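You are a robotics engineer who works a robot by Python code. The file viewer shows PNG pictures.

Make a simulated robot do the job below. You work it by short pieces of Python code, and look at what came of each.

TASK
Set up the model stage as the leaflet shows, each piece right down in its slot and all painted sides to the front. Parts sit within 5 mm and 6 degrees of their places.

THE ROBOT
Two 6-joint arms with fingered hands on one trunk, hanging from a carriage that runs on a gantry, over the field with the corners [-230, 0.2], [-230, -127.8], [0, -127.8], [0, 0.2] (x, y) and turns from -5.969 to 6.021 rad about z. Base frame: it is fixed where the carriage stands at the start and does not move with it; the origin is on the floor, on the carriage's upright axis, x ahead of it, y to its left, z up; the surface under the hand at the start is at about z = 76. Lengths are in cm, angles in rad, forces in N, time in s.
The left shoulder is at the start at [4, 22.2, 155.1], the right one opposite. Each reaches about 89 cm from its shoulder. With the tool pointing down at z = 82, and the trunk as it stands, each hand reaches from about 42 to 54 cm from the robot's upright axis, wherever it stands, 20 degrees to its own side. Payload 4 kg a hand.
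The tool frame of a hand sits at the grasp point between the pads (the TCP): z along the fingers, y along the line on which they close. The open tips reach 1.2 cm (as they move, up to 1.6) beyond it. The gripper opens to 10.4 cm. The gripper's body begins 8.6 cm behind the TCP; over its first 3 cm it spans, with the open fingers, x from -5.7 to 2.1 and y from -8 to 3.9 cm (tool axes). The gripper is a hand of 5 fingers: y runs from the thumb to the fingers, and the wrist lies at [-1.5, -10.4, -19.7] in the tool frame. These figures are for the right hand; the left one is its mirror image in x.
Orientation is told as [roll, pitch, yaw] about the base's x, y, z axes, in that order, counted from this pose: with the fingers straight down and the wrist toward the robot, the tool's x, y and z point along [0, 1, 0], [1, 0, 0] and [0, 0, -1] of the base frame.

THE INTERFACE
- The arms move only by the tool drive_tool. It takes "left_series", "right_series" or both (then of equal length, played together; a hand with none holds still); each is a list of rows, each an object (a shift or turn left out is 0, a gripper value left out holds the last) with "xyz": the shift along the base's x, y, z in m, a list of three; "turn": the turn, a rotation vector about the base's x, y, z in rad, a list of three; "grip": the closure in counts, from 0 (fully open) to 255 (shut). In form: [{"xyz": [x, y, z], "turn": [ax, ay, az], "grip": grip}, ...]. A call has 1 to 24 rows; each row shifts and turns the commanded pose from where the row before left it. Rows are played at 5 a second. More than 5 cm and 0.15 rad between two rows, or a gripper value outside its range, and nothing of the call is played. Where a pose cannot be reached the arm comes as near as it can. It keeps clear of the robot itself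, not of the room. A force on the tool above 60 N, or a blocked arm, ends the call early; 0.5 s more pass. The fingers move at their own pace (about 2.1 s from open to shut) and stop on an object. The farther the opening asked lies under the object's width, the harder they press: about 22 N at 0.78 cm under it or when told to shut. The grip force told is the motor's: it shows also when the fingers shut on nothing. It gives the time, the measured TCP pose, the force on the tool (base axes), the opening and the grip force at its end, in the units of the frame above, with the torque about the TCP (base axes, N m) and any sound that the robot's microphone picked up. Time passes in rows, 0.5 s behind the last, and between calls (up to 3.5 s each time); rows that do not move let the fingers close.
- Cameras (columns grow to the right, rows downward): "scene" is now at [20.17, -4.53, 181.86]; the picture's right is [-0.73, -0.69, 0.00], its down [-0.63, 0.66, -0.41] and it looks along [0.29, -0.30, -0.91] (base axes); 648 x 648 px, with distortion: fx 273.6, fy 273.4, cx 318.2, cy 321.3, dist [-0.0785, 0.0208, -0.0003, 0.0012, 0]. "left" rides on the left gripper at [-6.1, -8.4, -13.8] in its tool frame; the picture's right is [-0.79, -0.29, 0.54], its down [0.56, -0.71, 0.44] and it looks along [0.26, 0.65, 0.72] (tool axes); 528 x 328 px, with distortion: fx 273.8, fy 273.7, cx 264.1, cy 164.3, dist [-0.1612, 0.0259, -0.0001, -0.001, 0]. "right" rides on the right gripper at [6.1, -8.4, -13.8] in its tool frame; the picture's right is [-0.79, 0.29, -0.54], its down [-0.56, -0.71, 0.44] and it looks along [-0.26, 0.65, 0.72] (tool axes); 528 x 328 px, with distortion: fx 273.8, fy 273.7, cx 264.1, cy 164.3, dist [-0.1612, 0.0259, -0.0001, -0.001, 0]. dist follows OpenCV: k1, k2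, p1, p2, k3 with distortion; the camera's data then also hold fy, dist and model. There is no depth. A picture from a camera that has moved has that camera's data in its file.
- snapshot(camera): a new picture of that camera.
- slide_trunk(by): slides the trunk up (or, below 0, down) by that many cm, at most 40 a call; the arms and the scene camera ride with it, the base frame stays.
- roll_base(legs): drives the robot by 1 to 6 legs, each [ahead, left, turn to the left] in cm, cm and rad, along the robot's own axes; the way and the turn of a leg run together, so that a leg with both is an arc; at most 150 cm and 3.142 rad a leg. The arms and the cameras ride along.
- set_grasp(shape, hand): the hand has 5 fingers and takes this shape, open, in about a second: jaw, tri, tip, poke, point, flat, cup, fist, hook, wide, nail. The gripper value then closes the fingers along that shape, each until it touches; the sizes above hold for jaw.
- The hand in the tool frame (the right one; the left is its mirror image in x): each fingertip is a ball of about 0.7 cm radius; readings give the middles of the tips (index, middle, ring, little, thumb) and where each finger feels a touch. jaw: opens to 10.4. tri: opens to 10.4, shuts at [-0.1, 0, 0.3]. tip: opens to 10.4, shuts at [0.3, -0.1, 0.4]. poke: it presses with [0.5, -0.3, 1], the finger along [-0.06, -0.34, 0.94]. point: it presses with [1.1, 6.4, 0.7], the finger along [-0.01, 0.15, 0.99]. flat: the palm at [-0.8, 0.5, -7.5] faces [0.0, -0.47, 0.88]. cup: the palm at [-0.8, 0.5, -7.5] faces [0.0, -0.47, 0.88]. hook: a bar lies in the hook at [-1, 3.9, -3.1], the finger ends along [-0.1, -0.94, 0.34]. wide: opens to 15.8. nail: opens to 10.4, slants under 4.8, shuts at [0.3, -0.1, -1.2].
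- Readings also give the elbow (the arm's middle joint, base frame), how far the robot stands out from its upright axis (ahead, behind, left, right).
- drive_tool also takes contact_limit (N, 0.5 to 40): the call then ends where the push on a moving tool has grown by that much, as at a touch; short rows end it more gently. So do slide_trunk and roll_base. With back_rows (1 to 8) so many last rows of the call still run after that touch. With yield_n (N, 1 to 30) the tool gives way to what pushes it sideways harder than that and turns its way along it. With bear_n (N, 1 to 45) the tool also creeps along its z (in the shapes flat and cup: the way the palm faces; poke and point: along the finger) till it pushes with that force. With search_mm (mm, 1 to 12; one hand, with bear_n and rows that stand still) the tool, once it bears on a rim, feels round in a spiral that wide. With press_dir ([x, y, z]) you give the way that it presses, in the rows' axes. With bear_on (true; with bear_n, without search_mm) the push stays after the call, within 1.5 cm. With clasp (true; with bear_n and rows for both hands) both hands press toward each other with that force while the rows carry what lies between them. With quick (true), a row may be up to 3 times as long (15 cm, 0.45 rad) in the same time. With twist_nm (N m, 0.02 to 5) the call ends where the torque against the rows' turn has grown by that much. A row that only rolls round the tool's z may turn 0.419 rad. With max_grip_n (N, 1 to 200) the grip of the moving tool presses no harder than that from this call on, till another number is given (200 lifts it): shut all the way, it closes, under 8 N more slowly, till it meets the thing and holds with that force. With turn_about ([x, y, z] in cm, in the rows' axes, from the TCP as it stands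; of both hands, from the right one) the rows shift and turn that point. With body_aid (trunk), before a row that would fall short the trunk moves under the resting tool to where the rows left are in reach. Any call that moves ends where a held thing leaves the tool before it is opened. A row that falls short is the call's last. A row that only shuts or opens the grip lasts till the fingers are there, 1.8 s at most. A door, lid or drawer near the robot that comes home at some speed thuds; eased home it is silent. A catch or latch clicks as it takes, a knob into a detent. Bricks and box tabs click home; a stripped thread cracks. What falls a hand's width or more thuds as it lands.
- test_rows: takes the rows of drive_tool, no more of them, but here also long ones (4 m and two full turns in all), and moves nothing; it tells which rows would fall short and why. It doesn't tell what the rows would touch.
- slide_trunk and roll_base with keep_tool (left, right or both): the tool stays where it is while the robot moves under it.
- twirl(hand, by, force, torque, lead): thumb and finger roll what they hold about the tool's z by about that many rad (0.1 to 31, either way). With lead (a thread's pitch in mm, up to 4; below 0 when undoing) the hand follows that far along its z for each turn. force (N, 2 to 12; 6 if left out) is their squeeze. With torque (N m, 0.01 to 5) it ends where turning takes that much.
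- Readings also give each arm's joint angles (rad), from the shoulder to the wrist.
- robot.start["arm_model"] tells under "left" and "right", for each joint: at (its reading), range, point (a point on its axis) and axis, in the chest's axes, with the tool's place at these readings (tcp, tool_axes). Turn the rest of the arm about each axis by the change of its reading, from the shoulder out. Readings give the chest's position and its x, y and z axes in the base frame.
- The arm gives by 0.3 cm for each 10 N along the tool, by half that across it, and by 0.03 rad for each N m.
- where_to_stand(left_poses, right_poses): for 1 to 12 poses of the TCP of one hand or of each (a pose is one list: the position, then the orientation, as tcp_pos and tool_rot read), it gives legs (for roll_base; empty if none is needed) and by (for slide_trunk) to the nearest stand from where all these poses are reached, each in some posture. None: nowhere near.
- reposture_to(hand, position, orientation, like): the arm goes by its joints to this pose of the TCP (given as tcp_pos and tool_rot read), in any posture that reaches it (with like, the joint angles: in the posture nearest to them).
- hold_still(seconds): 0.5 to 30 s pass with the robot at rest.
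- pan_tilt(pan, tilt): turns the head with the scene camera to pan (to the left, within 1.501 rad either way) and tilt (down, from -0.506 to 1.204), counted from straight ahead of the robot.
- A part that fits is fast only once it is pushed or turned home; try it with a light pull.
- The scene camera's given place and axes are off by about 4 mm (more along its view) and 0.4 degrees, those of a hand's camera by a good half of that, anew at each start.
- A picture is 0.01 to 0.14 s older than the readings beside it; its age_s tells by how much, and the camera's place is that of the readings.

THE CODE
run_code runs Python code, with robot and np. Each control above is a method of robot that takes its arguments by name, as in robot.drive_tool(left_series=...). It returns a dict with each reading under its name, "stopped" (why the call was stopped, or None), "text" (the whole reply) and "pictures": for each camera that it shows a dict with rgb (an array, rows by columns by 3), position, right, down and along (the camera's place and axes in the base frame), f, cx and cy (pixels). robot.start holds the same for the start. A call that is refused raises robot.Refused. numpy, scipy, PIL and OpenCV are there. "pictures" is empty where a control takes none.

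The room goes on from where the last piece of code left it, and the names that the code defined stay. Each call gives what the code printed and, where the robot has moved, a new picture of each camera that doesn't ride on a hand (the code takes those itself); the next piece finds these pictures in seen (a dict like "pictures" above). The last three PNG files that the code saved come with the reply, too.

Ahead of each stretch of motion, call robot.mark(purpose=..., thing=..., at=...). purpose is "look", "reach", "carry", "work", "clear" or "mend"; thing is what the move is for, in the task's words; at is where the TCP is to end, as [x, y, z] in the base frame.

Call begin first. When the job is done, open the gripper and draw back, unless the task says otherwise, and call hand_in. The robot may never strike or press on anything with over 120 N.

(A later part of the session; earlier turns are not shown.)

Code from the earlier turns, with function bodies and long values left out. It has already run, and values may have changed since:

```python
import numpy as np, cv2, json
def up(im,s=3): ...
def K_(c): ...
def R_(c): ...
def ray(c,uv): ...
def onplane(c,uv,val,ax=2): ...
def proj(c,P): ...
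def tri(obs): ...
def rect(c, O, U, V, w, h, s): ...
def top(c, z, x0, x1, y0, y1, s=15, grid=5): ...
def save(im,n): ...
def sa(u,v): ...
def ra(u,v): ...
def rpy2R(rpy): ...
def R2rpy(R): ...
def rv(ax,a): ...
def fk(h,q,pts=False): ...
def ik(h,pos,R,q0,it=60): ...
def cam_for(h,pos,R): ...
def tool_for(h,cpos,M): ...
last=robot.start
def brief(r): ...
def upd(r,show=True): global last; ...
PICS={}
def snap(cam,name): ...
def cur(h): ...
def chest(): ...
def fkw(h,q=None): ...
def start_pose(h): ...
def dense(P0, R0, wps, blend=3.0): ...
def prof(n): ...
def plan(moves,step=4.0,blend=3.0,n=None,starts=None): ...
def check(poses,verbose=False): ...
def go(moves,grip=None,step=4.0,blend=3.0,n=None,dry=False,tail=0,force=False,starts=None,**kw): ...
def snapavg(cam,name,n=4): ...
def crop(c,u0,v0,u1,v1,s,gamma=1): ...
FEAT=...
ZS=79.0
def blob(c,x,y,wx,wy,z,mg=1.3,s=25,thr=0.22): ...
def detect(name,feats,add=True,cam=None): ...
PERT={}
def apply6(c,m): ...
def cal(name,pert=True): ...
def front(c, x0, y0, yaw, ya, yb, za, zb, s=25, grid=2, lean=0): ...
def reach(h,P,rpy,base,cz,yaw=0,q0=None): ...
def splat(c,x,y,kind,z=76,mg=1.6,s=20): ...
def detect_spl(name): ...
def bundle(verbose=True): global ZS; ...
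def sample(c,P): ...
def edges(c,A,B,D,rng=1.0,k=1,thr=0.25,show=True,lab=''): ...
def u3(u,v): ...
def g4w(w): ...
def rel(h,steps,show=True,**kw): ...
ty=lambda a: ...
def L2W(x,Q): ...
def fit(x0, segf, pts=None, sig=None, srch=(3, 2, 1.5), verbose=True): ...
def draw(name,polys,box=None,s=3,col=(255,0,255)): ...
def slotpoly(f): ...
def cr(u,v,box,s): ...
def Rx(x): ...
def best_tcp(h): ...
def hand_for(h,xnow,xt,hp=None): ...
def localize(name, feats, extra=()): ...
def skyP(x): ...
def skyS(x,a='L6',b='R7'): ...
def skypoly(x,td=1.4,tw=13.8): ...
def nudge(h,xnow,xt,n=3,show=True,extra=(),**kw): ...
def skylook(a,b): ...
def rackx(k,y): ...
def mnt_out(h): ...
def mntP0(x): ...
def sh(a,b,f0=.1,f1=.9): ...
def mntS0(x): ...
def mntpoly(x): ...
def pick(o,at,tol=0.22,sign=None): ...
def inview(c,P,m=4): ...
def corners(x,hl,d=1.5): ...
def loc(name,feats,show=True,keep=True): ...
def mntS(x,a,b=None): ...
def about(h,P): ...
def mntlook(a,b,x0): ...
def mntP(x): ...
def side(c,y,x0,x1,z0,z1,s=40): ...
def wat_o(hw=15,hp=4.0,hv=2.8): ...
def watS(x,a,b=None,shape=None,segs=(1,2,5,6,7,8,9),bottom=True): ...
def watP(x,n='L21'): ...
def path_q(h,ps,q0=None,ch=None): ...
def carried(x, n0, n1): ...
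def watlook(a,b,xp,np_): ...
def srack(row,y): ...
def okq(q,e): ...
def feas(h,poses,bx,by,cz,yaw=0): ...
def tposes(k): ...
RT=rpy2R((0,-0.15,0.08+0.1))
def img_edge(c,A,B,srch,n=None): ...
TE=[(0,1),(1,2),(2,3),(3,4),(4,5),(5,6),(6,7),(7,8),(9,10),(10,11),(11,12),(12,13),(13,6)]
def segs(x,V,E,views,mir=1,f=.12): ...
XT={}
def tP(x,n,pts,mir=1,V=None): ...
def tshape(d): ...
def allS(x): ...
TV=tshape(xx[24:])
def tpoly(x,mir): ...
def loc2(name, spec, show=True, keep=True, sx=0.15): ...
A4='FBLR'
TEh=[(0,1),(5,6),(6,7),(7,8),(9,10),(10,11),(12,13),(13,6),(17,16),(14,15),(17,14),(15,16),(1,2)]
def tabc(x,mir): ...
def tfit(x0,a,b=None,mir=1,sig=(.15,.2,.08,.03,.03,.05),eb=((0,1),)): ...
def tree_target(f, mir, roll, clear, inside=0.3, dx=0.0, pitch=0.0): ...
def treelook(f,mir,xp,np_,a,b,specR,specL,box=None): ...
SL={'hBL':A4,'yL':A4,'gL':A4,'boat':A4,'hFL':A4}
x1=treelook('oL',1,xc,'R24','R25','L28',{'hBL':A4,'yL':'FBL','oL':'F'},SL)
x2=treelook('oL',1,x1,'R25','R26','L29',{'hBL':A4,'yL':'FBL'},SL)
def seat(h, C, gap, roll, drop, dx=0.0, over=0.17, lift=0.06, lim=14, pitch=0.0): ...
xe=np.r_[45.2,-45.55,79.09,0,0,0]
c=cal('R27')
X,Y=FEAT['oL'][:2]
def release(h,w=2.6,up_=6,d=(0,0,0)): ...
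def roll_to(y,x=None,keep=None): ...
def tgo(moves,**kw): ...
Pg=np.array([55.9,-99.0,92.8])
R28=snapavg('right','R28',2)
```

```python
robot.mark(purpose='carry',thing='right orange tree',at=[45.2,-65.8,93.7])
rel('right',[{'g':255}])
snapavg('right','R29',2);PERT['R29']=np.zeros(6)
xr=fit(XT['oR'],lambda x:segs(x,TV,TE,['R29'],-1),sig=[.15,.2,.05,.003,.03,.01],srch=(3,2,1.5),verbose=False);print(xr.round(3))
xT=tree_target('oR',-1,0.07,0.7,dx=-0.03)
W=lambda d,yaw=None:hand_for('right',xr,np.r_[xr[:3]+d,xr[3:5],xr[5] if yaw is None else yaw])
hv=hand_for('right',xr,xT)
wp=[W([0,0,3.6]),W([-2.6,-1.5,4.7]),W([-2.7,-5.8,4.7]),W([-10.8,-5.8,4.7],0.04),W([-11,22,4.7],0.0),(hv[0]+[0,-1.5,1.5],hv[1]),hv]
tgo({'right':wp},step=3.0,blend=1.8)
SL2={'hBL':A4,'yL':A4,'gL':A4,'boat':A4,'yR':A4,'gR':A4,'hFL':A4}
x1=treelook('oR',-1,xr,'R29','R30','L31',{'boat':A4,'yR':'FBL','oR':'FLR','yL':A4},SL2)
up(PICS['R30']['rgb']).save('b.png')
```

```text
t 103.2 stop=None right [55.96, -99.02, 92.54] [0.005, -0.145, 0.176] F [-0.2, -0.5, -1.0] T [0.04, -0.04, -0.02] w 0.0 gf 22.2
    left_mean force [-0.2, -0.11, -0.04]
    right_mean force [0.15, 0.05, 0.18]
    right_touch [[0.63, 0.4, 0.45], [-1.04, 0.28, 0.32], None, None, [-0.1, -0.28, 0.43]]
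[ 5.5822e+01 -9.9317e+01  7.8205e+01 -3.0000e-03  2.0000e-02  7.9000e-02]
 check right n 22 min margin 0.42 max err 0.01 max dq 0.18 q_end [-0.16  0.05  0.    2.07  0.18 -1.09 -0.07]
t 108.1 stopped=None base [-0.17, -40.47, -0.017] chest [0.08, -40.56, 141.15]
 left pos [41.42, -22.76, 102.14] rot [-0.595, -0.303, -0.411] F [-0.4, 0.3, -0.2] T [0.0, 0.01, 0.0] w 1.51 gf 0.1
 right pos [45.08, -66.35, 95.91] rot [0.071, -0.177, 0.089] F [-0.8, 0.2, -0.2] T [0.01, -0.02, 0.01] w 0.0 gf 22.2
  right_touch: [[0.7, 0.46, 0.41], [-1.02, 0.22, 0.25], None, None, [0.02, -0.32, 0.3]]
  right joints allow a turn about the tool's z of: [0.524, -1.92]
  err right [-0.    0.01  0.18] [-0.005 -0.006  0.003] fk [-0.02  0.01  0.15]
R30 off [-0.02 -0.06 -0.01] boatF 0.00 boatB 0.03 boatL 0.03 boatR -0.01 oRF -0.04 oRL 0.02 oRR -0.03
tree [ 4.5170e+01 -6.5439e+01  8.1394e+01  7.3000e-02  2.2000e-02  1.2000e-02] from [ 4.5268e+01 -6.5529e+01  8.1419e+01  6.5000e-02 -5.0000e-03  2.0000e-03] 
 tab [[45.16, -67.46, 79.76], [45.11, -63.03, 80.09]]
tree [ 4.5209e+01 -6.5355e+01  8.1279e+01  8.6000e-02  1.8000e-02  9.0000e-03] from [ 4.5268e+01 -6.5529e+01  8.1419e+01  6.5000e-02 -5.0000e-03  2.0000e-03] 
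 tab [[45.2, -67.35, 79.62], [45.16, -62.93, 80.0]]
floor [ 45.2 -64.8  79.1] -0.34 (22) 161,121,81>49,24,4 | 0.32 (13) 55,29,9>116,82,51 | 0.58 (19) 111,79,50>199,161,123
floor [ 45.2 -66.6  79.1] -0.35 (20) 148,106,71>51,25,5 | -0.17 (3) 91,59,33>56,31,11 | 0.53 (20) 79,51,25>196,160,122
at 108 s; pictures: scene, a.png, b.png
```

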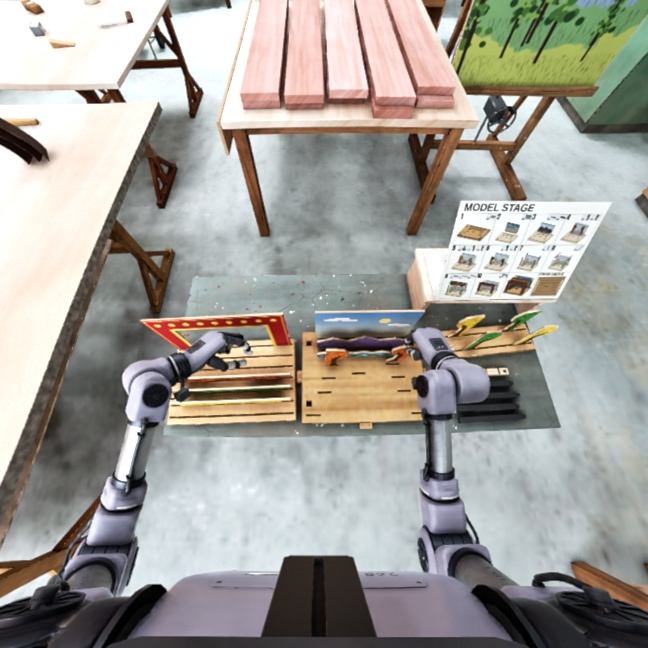

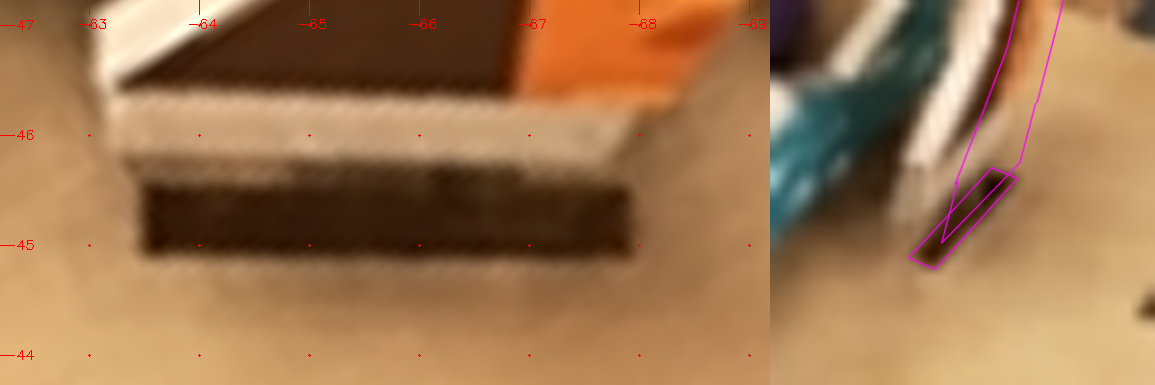

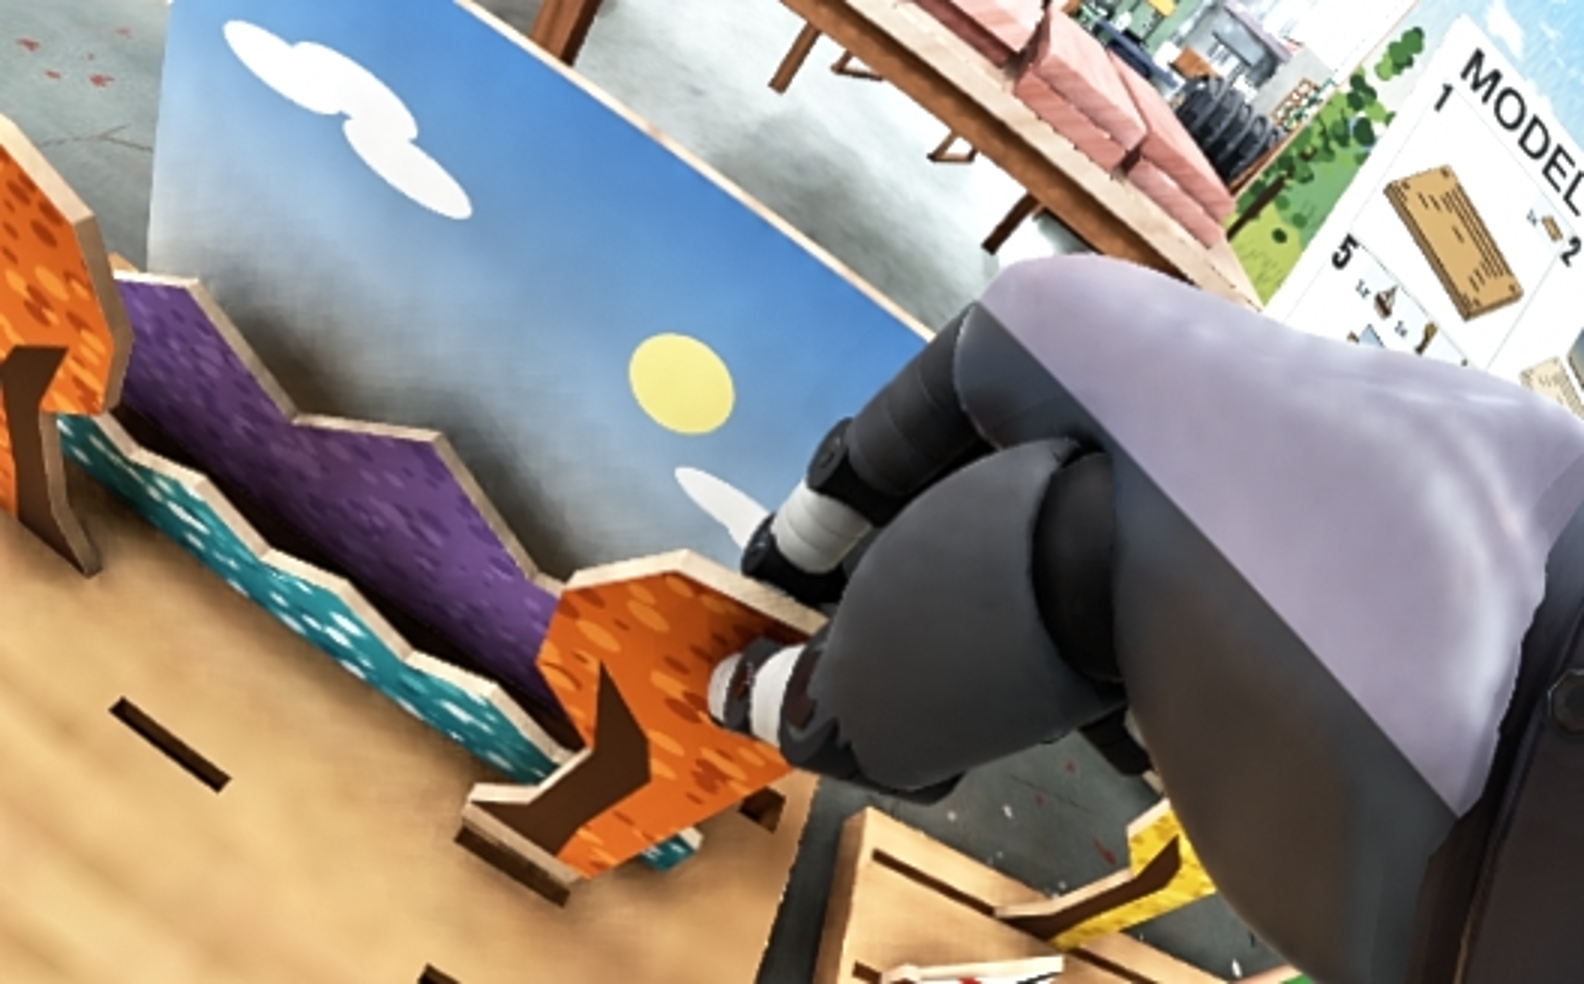

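```python
import inspect
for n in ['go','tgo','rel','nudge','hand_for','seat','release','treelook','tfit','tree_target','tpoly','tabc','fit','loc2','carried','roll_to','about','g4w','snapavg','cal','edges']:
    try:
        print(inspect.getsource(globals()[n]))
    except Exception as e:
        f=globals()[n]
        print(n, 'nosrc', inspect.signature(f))
print(xr, x1)
print(TV, TE, TEh)
```

```text
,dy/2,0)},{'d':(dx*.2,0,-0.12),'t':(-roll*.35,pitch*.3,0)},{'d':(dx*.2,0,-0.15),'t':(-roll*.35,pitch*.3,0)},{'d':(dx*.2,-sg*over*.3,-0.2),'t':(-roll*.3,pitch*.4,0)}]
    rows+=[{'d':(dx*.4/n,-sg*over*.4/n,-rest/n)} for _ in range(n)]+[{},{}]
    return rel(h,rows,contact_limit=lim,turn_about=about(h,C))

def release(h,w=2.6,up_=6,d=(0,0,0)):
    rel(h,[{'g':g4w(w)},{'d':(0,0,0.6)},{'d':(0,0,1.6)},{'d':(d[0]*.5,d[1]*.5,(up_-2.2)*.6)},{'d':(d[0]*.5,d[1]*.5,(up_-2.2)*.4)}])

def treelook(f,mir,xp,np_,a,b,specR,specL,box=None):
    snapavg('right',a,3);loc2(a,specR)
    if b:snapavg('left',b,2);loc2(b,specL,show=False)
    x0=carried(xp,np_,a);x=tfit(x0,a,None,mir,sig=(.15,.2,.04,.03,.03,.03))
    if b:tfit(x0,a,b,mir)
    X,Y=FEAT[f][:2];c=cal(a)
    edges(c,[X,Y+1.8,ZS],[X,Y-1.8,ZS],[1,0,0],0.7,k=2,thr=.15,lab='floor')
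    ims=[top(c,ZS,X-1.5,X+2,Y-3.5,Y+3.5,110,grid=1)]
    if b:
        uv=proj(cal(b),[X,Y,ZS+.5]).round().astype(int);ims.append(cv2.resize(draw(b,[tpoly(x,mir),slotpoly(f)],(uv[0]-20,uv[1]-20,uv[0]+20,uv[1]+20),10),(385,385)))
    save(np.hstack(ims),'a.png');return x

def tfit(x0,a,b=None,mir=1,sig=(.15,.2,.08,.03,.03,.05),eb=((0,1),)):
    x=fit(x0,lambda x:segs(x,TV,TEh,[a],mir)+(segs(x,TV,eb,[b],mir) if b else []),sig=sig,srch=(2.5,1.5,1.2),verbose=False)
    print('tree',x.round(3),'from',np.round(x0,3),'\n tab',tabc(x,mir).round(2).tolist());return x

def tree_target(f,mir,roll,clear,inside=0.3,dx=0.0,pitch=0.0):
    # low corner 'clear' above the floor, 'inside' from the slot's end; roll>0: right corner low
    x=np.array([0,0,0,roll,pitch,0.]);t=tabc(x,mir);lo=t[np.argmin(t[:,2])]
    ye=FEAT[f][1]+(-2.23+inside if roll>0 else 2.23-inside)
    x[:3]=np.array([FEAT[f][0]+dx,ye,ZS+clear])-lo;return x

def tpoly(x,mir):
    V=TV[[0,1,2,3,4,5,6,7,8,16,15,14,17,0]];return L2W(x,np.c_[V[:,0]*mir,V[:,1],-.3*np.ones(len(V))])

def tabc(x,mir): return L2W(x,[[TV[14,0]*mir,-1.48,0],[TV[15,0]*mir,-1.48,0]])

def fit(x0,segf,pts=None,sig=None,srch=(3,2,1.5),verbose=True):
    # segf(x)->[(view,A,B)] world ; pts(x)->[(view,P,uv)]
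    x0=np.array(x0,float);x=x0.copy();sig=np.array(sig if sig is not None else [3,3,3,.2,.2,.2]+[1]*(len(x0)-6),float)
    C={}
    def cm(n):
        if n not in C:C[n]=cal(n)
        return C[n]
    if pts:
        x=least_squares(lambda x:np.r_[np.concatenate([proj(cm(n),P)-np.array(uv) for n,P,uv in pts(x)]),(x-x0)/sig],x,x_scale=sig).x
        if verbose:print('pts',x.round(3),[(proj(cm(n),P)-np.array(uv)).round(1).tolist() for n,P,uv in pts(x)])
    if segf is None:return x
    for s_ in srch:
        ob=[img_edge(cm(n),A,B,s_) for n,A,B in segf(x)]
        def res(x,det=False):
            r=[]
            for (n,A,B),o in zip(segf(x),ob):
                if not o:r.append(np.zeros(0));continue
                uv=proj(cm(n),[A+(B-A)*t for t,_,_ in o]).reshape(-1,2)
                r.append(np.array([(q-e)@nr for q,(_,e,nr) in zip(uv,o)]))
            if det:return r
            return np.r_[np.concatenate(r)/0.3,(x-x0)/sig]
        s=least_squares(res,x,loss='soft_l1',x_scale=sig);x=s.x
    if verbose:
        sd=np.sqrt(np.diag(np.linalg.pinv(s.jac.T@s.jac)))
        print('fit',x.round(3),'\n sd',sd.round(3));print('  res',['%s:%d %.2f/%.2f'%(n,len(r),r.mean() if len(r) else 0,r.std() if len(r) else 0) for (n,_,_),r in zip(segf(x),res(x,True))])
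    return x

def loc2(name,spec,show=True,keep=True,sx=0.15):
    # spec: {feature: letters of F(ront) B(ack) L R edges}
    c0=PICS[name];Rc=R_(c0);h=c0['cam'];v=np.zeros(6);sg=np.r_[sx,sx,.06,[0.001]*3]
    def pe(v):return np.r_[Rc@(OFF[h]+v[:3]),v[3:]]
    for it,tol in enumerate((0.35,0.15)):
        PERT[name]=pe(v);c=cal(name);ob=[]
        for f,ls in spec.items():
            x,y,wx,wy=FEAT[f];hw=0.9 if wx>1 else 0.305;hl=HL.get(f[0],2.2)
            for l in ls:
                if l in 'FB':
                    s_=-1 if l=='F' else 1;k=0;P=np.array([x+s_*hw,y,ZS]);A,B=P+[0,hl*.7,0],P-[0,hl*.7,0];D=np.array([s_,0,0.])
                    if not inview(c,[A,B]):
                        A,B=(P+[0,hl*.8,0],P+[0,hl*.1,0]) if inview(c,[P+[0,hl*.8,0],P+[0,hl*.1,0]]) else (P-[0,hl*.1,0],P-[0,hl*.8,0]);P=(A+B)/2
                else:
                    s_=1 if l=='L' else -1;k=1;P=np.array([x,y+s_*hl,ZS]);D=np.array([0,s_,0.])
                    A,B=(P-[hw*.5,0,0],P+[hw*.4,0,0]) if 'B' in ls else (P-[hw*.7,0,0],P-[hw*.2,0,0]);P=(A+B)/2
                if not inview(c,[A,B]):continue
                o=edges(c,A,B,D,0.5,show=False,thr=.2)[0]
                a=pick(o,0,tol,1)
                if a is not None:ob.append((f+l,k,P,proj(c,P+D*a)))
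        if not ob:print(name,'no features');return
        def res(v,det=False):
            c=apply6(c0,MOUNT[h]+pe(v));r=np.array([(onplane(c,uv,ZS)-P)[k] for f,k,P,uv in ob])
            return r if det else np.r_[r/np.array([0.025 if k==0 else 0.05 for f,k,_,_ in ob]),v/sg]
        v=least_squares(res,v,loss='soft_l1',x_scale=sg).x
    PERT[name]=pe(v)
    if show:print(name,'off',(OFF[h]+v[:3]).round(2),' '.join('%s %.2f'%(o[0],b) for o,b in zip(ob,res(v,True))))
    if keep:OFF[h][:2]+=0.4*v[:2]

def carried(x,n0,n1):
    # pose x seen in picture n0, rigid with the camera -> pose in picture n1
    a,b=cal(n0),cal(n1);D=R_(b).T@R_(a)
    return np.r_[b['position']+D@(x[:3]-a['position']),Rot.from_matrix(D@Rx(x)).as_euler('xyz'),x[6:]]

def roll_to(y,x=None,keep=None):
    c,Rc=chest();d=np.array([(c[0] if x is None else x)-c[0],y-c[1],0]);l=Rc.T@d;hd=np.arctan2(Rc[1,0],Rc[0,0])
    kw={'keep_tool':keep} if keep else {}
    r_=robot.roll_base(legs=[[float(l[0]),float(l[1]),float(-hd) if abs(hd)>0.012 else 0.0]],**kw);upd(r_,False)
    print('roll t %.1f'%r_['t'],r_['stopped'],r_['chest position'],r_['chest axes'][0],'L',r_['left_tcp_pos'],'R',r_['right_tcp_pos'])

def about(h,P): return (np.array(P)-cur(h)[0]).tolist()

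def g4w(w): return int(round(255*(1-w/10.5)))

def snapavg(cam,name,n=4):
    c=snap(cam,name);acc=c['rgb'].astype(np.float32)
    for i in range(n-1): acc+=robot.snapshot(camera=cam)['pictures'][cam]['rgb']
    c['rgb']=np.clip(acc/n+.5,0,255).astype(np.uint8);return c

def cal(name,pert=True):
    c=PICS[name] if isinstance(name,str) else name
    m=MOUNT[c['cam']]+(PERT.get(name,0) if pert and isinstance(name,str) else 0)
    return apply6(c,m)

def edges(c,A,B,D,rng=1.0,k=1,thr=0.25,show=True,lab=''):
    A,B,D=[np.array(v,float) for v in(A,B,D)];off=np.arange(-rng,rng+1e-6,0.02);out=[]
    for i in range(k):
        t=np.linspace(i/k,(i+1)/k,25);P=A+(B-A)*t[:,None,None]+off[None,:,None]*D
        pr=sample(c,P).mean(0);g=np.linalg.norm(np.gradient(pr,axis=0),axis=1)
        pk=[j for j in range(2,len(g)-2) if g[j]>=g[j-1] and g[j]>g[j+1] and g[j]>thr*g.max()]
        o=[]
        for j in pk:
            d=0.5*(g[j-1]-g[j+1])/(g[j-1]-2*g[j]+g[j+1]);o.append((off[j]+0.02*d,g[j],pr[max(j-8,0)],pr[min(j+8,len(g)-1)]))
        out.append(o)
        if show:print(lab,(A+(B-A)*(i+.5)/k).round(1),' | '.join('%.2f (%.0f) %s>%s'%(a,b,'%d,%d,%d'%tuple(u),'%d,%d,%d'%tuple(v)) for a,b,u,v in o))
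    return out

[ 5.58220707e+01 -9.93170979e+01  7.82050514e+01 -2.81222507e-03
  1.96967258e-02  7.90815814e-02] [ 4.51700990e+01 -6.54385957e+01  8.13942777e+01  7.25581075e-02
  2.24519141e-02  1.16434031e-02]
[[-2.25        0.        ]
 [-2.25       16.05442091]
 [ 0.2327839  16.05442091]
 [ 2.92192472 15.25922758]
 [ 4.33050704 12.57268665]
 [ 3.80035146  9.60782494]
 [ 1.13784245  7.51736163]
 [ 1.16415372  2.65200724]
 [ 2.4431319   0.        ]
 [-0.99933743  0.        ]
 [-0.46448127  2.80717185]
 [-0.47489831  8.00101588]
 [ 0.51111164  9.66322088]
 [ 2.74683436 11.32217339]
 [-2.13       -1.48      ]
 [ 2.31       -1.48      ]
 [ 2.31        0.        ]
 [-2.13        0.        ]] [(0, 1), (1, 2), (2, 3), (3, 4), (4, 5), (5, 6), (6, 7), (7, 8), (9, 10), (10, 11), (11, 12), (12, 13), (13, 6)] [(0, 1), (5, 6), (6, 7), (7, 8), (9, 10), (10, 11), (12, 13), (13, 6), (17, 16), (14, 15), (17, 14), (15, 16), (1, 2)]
at 108 s; pictures: none, as the robot has not moved
```

```python
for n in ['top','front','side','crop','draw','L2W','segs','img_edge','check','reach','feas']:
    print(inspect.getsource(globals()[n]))
save(up(PICS['R30']['rgb'],2),'a.png');save(up(PICS['L31']['rgb'],2),'b.png')
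```

```text
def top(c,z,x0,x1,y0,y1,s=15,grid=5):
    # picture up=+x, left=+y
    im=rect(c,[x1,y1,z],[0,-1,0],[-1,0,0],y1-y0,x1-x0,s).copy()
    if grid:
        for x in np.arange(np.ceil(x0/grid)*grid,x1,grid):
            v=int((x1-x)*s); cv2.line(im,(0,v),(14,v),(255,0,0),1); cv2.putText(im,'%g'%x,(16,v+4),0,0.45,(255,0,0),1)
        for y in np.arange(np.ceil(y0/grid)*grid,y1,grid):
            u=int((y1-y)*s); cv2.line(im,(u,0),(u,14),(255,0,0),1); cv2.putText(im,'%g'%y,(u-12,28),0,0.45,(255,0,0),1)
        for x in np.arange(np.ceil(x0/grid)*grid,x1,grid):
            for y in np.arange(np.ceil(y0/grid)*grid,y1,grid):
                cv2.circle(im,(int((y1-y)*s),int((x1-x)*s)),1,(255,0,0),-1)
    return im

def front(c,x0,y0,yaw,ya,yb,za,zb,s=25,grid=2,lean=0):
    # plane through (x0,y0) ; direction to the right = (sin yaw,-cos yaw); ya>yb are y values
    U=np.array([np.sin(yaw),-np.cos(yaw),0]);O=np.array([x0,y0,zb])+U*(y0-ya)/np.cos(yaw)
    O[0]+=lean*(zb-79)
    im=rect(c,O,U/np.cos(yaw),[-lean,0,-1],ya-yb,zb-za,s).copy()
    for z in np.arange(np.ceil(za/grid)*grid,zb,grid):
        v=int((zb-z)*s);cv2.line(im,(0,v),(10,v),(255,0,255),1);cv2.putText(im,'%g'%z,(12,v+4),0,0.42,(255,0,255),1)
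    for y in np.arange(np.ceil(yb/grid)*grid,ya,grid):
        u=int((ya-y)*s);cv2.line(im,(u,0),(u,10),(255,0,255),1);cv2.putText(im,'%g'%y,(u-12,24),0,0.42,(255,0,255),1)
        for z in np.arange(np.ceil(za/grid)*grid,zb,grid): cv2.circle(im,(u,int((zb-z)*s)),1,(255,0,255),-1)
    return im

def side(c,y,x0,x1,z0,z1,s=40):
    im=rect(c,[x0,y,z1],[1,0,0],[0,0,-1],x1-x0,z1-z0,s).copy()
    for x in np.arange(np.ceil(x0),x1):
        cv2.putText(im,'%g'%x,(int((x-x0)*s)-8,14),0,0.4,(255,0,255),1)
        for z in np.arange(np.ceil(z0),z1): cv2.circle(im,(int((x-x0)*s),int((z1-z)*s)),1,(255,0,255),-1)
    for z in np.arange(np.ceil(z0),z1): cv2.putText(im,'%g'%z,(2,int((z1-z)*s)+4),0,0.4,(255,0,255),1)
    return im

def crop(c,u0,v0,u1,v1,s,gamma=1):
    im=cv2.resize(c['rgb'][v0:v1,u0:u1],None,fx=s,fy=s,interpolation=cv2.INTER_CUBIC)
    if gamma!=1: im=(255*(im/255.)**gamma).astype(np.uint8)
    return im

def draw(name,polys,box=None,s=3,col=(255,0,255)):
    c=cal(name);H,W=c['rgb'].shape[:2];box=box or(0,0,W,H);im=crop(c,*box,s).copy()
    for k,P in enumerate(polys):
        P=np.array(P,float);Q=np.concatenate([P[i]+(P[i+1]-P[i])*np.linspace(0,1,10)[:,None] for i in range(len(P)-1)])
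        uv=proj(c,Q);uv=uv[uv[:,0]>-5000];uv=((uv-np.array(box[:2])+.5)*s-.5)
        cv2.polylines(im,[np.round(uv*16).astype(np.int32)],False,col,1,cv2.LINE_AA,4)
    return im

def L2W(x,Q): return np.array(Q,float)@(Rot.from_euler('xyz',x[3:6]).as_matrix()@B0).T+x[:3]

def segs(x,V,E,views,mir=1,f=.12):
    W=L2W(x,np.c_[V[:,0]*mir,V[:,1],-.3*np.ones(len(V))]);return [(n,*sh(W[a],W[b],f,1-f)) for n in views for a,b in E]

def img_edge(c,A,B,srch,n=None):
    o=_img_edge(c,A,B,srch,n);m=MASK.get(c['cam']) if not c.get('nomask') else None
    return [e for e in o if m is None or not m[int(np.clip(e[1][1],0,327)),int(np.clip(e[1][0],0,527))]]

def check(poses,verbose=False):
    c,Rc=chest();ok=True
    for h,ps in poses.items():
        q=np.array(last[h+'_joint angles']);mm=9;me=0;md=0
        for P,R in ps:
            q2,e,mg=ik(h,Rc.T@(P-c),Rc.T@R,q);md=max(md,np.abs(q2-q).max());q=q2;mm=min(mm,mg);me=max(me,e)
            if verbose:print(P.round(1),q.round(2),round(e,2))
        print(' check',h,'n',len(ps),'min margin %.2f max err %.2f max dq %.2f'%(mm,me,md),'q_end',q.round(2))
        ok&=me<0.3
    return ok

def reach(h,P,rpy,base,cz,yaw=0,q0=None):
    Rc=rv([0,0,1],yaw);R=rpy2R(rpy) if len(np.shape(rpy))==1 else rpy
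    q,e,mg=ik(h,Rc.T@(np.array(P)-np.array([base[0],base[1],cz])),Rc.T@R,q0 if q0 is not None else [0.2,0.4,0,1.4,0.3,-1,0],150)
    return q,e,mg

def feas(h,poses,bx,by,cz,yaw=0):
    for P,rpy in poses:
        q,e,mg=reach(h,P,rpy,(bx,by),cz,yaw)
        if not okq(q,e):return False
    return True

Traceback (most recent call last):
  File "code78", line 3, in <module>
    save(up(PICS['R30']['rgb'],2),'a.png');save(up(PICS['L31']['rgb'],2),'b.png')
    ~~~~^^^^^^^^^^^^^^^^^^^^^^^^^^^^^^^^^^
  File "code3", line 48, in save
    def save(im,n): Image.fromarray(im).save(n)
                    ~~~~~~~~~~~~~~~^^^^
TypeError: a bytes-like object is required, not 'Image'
at 108 s; pictures: none, as the robot has not moved
```

```python
xc=carried(xr,'R29','R30');print(xc, tabc(xc,-1))
save(draw('R30',[tpoly(xc,-1),slotpoly('oR')],None,2),'a.png');save(draw('L31',[tpoly(xc,-1),slotpoly('oR')],None,2),'b.png')
print(cal('R30')['position'],cal('L31')['position'])
```

```text
[ 4.52679433e+01 -6.55286592e+01  8.14193544e+01  6.45441235e-02
 -4.83757489e-03  2.08198764e-03] [[ 45.27997922 -67.5587444   79.80507145]
 [ 45.26936909 -63.12800207  80.09144507]]
[ 34.14450015 -62.41276735 108.34446789] [ 31.18148865 -14.93598915 113.78763744]
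at 108 s; pictures: a.png, b.png
```

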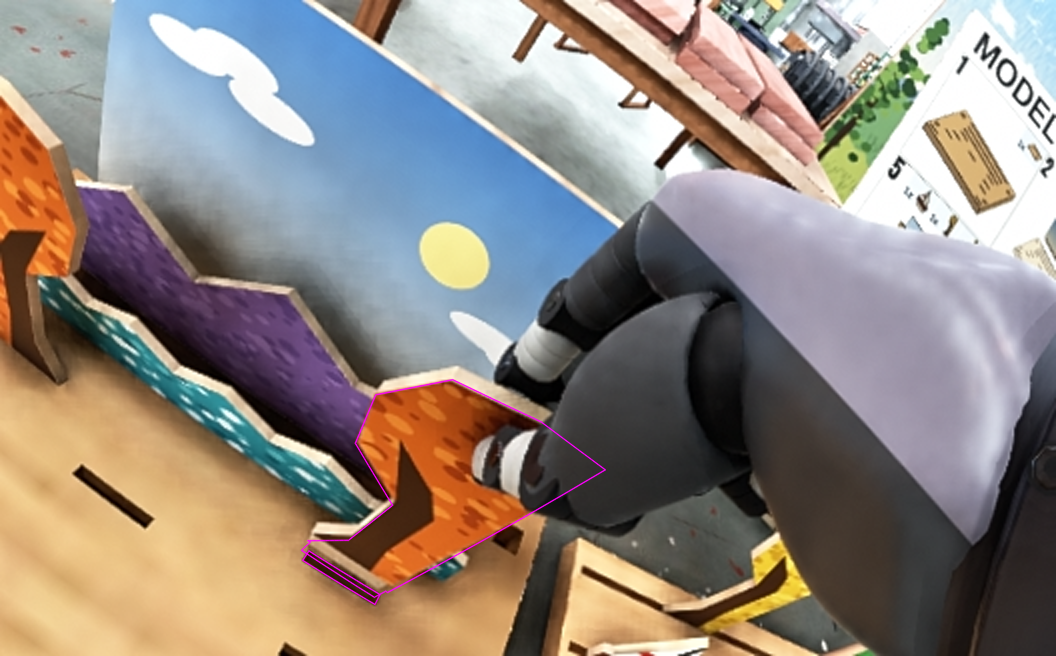

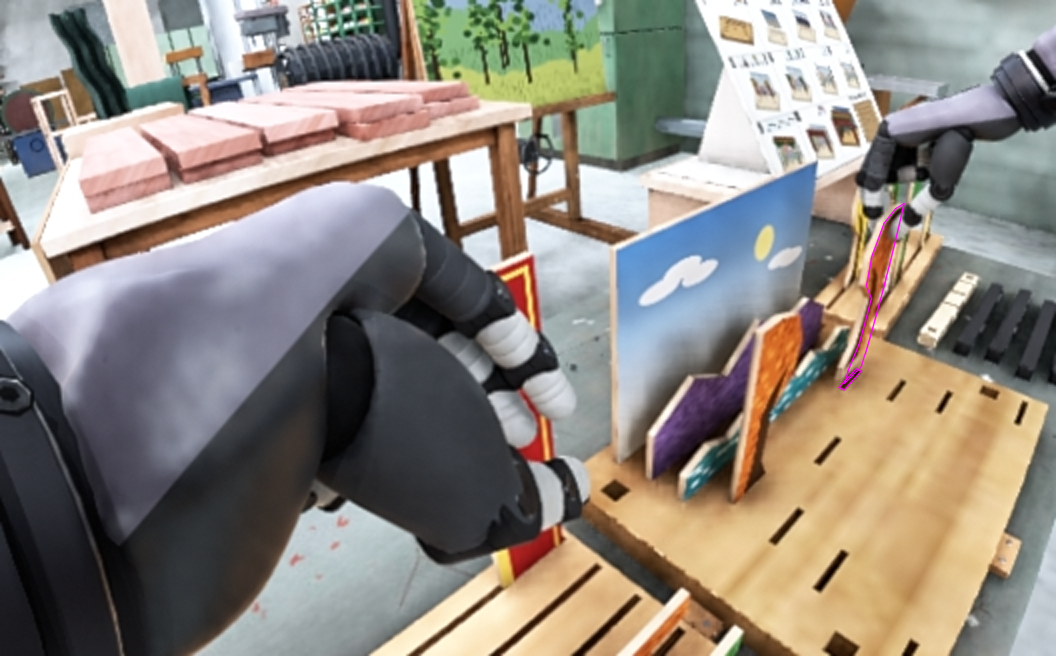

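```python
for p in (-0.025,-0.035,-0.045):
    x0=xc.copy();x0[4]+=p;x0[0]-=p*14.5
    x2=tfit(x0,'R30',None,-1,sig=(.2,.2,.04,.03,.03,.03))
    x3=tfit(x0,'R30','L31',-1,sig=(.2,.2,.06,.03,.03,.03))
c=cal('R30');uv=proj(c,[45.5,-65.5,81]).round().astype(int)
a=draw('R30',[tpoly(x3,-1),slotpoly('oR')],(uv[0]-40,uv[1]-45,uv[0]+60,uv[1]+25),10)
uv=proj(cal('L31'),[45.5,-65.5,85]).round().astype(int)
b=draw('L31',[tpoly(x3,-1),slotpoly('oR')],(uv[0]-35,uv[1]-70,uv[0]+35,uv[1]+40),9)
save(a,'a.png');save(b,'b.png')
```

```text
tree [ 4.5694e+01 -6.5579e+01  8.1414e+01  6.2000e-02 -3.9000e-02 -5.0000e-03] from [ 4.5630e+01 -6.5529e+01  8.1419e+01  6.5000e-02 -3.0000e-02  2.0000e-03] 
 tab [[45.75, -67.61, 79.81], [45.76, -63.18, 80.08]]
tree [ 4.5721e+01 -6.5592e+01  8.1351e+01  6.1000e-02 -3.7000e-02 -3.0000e-03] from [ 4.5630e+01 -6.5529e+01  8.1419e+01  6.5000e-02 -3.0000e-02  2.0000e-03] 
 tab [[45.78, -67.63, 79.74], [45.78, -63.2, 80.02]]
tree [ 4.5697e+01 -6.5580e+01  8.1411e+01  6.2000e-02 -3.9000e-02 -4.0000e-03] from [ 4.5775e+01 -6.5529e+01  8.1419e+01  6.5000e-02 -4.0000e-02  2.0000e-03] 
 tab [[45.75, -67.61, 79.8], [45.76, -63.18, 80.08]]
tree [ 4.5724e+01 -6.5593e+01  8.1346e+01  6.2000e-02 -3.7000e-02 -3.0000e-03] from [ 4.5775e+01 -6.5529e+01  8.1419e+01  6.5000e-02 -4.0000e-02  2.0000e-03] 
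 tab [[45.78, -67.63, 79.74], [45.78, -63.2, 80.01]]
tree [ 4.5698e+01 -6.5580e+01  8.1410e+01  6.2000e-02 -3.9000e-02 -4.0000e-03] from [ 4.5920e+01 -6.5529e+01  8.1419e+01  6.5000e-02 -5.0000e-02  2.0000e-03] 
 tab [[45.75, -67.62, 79.8], [45.76, -63.18, 80.08]]
tree [ 4.5726e+01 -6.5593e+01  8.1342e+01  6.2000e-02 -3.7000e-02 -3.0000e-03] from [ 4.5920e+01 -6.5529e+01  8.1419e+01  6.5000e-02 -5.0000e-02  2.0000e-03] 
 tab [[45.78, -67.63, 79.74], [45.78, -63.2, 80.01]]
at 108 s; pictures: a.png, b.png
```

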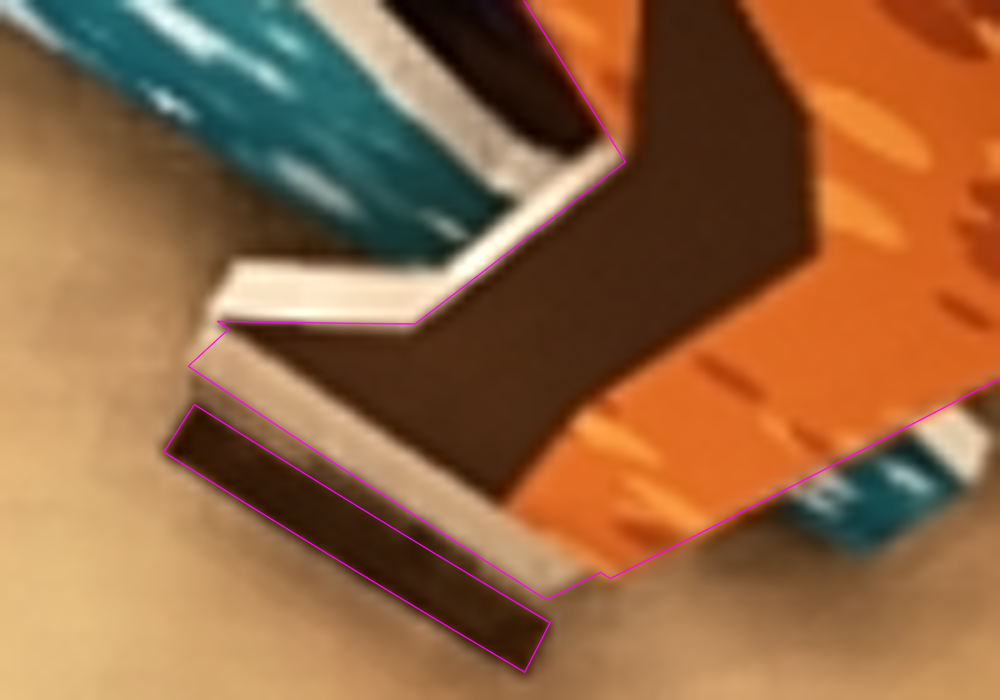

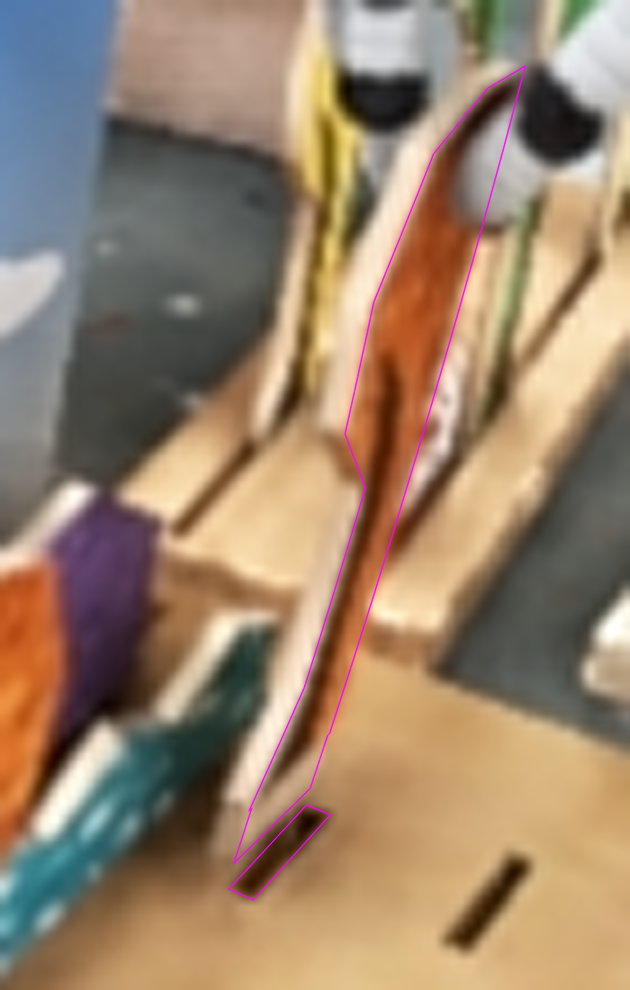

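```python
xn=(x2+x3)/2
xt=tree_target('oR',-1,0.065,0.3,inside=0.3,dx=0.0,pitch=-0.005)
robot.mark(purpose='carry',thing='right orange tree',at=hand_for('right',xn,xt)[0].round(1).tolist())
nudge('right',xn,xt,3,extra=[{}])
print(SL,SL2,A4)
xq=treelook('oR',-1,xn,'R30','R31','L32',{'oR':'FLR','boat':'FBLR'},SL)
```

```text
nudge [-0.   -0.05 -0.37] [0.0034 0.0329 0.0038]
t 109.0 stop=None right [45.29, -66.48, 95.51] [0.077, -0.144, 0.088] F [0.6, 0.3, -0.6] T [-0.07, -0.02, 0.0] w 0.0 gf 22.4
    right_touch [[0.63, 0.33, 0.41], [-0.9, 0.17, 0.28], None, None, [0.02, -0.33, 0.37]]
{'hBL': 'FBLR', 'yL': 'FBLR', 'gL': 'FBLR', 'boat': 'FBLR', 'hFL': 'FBLR'} {'hBL': 'FBLR', 'yL': 'FBLR', 'gL': 'FBLR', 'boat': 'FBLR', 'yR': 'FBLR', 'gR': 'FBLR', 'hFL': 'FBLR'} FBLR
R31 off [ 0.09 -0.03 -0.01] oRF -0.02 oRL 0.02 oRR -0.07 boatF -0.01 boatB 0.03 boatL 0.04 boatR -0.01
tree [ 4.5403e+01 -6.5719e+01  8.1056e+01  6.4000e-02 -1.4000e-02 -2.0000e-02] from [ 4.5297e+01 -6.5733e+01  8.1050e+01  6.3000e-02 -6.0000e-03 -2.0000e-03] 
 tab [[45.38, -67.75, 79.44], [45.47, -63.32, 79.73]]
tree [ 4.5401e+01 -6.5720e+01  8.1061e+01  6.4000e-02 -1.3000e-02 -2.0000e-02] from [ 4.5297e+01 -6.5733e+01  8.1050e+01  6.3000e-02 -6.0000e-03 -2.0000e-03] 
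 tab [[45.38, -67.75, 79.45], [45.47, -63.32, 79.73]]
floor [ 45.2 -64.8  79.1] -0.32 (29) 167,125,85>54,26,6 | 0.11 (20) 54,26,6>171,137,104 | 0.35 (7) 146,114,85>222,184,145 | 0.47 (7) 180,145,110>198,162,127
floor [ 45.2 -66.6  79.1] -0.32 (22) 145,105,70>54,28,7 | -0.17 (4) 102,70,42>77,50,26 | 0.04 (17) 58,32,10>167,136,103 | 0.40 (6) 176,144,110>202,153,113 | 0.60 (27) 216,176,136>118,62,24
at 109 s; pictures: scene, a.png
```

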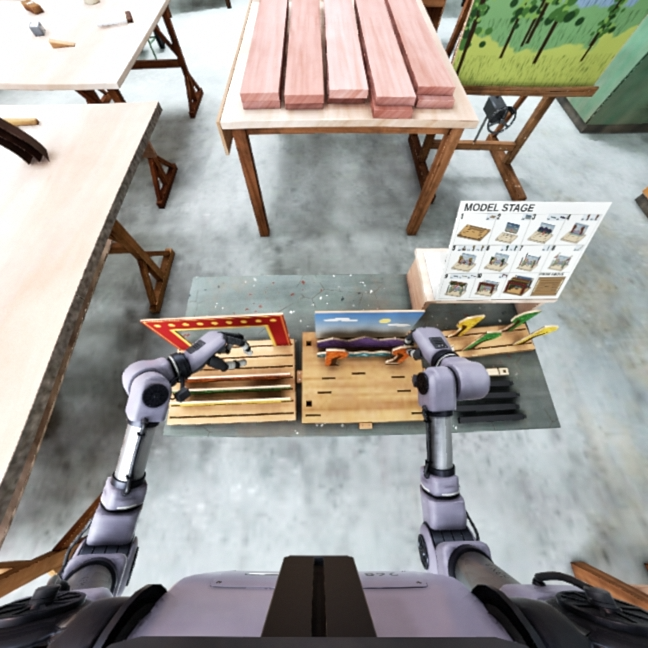

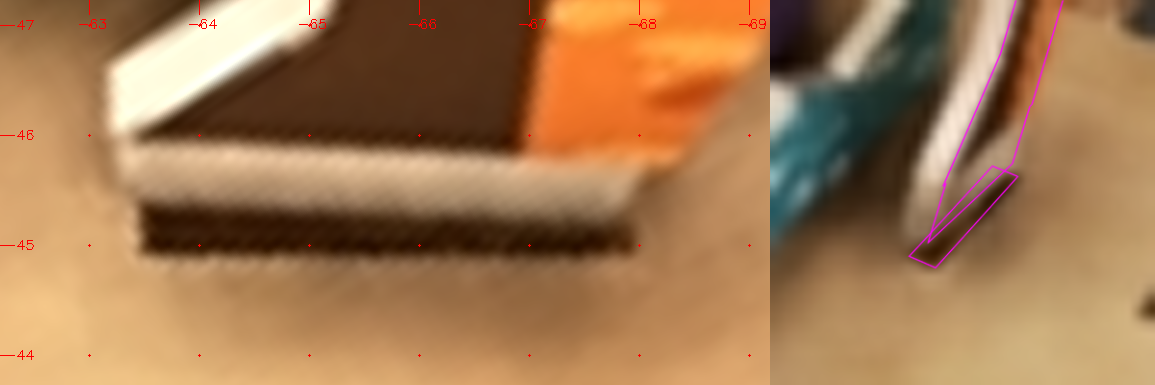

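```python
C=tabc(xq,-1)[0]
rel('right',[{'d':(-0.17,0.12,0),'t':(0,0.003,0.014)},{},{'d':(0,0,-0.2)},{'d':(0,0,-0.2)},{'d':(0,0,-0.25)},{}],contact_limit=4,turn_about=about('right',C))
xq2=treelook('oR',-1,xq,'R31','R32',None,{'oR':'FR','boat':'FBLR'},None)
```

```text
t 110.4 stop=None right [45.09, -66.25, 94.86] [0.079, -0.137, 0.104] F [-0.2, -0.6, -0.3] T [-0.02, -0.02, -0.02] w 0.0 gf 22.5
    right_touch [[0.65, 0.39, 0.42], [-0.96, 0.31, 0.25], None, None, [0.02, -0.29, 0.23]]
R32 off [ 0.02  0.01 -0.  ] boatF -0.01 boatB 0.01 boatL 0.02 boatR -0.03
tree [ 4.5219e+01 -6.5907e+01  8.0427e+01  4.2000e-02 -1.2000e-02  1.3000e-02] from [ 4.5178e+01 -6.5585e+01  8.0423e+01  6.3000e-02 -7.0000e-03 -3.0000e-03] 
 tab [[45.26, -67.97, 78.86], [45.21, -63.54, 79.04]]
floor [ 45.2 -64.8  79.1] -0.33 (11) 135,98,61>181,147,113 | 0.00 (6) 182,148,114>158,126,98 | 0.18 (34) 202,167,133>58,29,9 | 0.52 (7) 60,32,12>115,90,66
floor [ 45.2 -66.6  79.1] -0.34 (13) 119,83,50>173,141,109 | 0.01 (6) 175,143,110>146,104,73 | 0.18 (29) 191,157,123>92,44,15
at 110 s; pictures: scene, a.png
```

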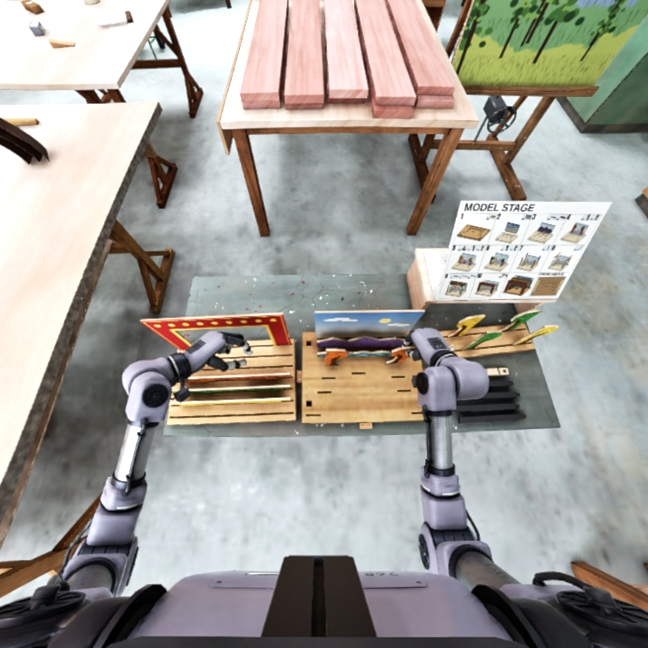

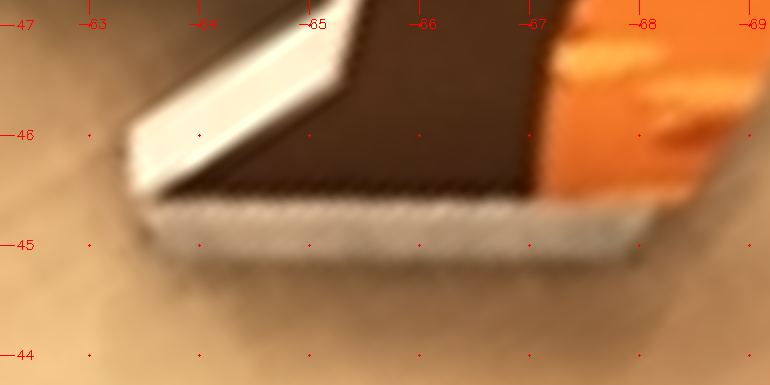

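```python
C=tabc(xq2,-1).mean(0)
rows=[{'d':(0,0,-0.15),'t':(-0.014,0.003,0)}]*3+[{'d':(0,0,-0.3)}]*3+[{'d':(0,0,-0.2)},{},{}]
rel('right',rows,contact_limit=12,turn_about=about('right',C))
xq3=treelook('oR',-1,xq2,'R32','R33',None,{'boat':'FBLR'},None)
```

```text
t 112.4 stop=None right [45.13, -65.71, 93.69] [0.041, -0.131, 0.109] F [0.4, 0.9, 4.5] T [0.01, 0.03, 0.0] w 0.0 gf 21.9
    left_mean force [0.16, -0.05, -0.17]
    right_mean force [-0.5, 0.12, 4.47]
    right_touch [[0.72, 0.43, 0.41], [-0.98, 0.2, 0.29], None, None, [-0.01, -0.22, 0.34]]
R33 off [ 0.03  0.   -0.01] boatF -0.02 boatB 0.02 boatL 0.02 boatR -0.02
tree [ 4.5283e+01 -6.5868e+01  7.9035e+01 -2.0000e-03  1.0000e-03  4.0000e-03] from [ 4.5409e+01 -6.5801e+01  7.9032e+01  5.0000e-03 -9.0000e-03  1.4000e-02] 
 tab [[45.29, -68.0, 77.56], [45.27, -63.56, 77.55]]
floor [ 45.2 -64.8  79.1] -0.64 (4) 162,120,78>137,100,65 | -0.30 (20) 136,100,66>42,18,5 | 0.13 (6) 47,23,10>99,72,52 | 0.40 (6) 92,65,46>147,117,91
floor [ 45.2 -66.6  79.1] -0.53 (3) 141,99,62>121,83,54 | -0.27 (12) 120,82,51>85,38,11 | 0.03 (2) 84,37,10>105,49,18
at 112 s; pictures: scene, a.png
```

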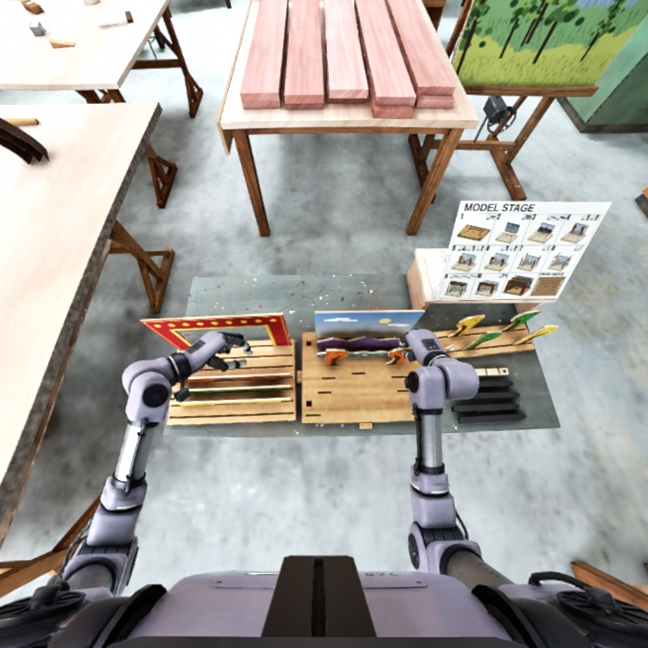

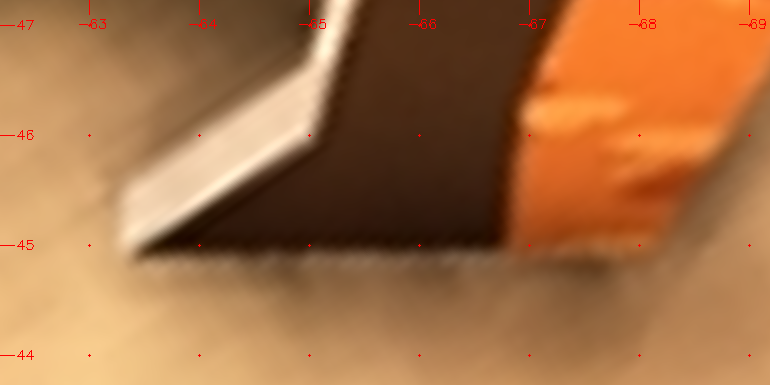

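```python
robot.mark(purpose='clear',thing='right orange tree',at=[45.1,-65.7,99])
release('right',2.6,5.5)
c,Rc=chest()
for P,r in [((49.2,-84.5,82.3),(0,-0.15,0.18)),((48.2,-84.5,92),(0,-0.15,0.18))]:
    q,e,mg=reach('right',P,r,c[:2],c[2]);print(q.round(2),round(e,2),okq(q,e))
for by in (-31,-29,-27):
  for P,r in [((42.2,-54.16,83.3),(0,-0.15,0.1)),((42.2,-54.16,85.3),(0.07,-0.15,0.1)),((42.2,-54.16,103),(0,-0.15,0.1))]:
    q,e,mg=reach('right',P,r,(0,by),c[2]);print(by,q.round(2),round(e,2),okq(q,e))
print([n for n in PICS if n[0]=='R'])
ims=[]
for n in ['R22','R23','R28','R33']:
    ims.append(front(cal(n),49.2,-84.5,0.08,-79,-90,77,88,35,grid=1))
save(np.vstack([np.hstack(ims[:2]),np.hstack(ims[2:])]),'a.png')
```

```text
t 115.3 stop=None right [45.02, -65.62, 98.91] [0.041, -0.13, 0.109] F [-0.3, -0.1, 0.4] T [-0.03, 0.0, 0.03] w 2.61 gf 0.0
[ 0.02  0.46  0.    1.35  0.8  -0.64 -0.47] 0.0 True
[-0.11  0.62  0.    1.71  0.72 -0.78 -0.14] 0.0 True
-31 [-0.24 -0.08  0.    1.75  0.05 -0.71 -0.17] 0.0 True
-31 [-0.25 -0.04  0.    1.83  0.15 -0.8  -0.17] 0.0 True
-31 [-0.14 -0.16  0.    2.31 -0.02 -1.38 -0.19] 0.01 True
-29 [-0.24 -0.02  0.    1.75  0.1  -0.71 -0.16] 0.0 True
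-29 [-0.25  0.03  0.    1.83  0.2  -0.79 -0.14] 0.0 True
-29 [-0.16 -0.04  0.    2.32  0.05 -1.37 -0.11] 0.0 True
-27 [-0.25  0.05  0.    1.75  0.14 -0.71 -0.14] 0.0 True
-27 [-0.26  0.1   0.    1.82  0.25 -0.78 -0.12] 0.0 True
-27 [-0.17  0.09  0.    2.32  0.13 -1.35 -0.02] 0.0 True
['R1', 'R2', 'R3', 'R0', 'R4', 'R5', 'R6', 'R7', 'R8', 'R9', 'R10', 'R11', 'R12', 'R13', 'R14', 'R15', 'R16', 'R17', 'R18', 'R19', 'R20', 'R21', 'R22', 'R23', 'R24', 'R25', 'R26', 'R27', 'R28', 'R29', 'R30', 'R31', 'R32', 'R33']
at 115 s; pictures: scene, a.png
```

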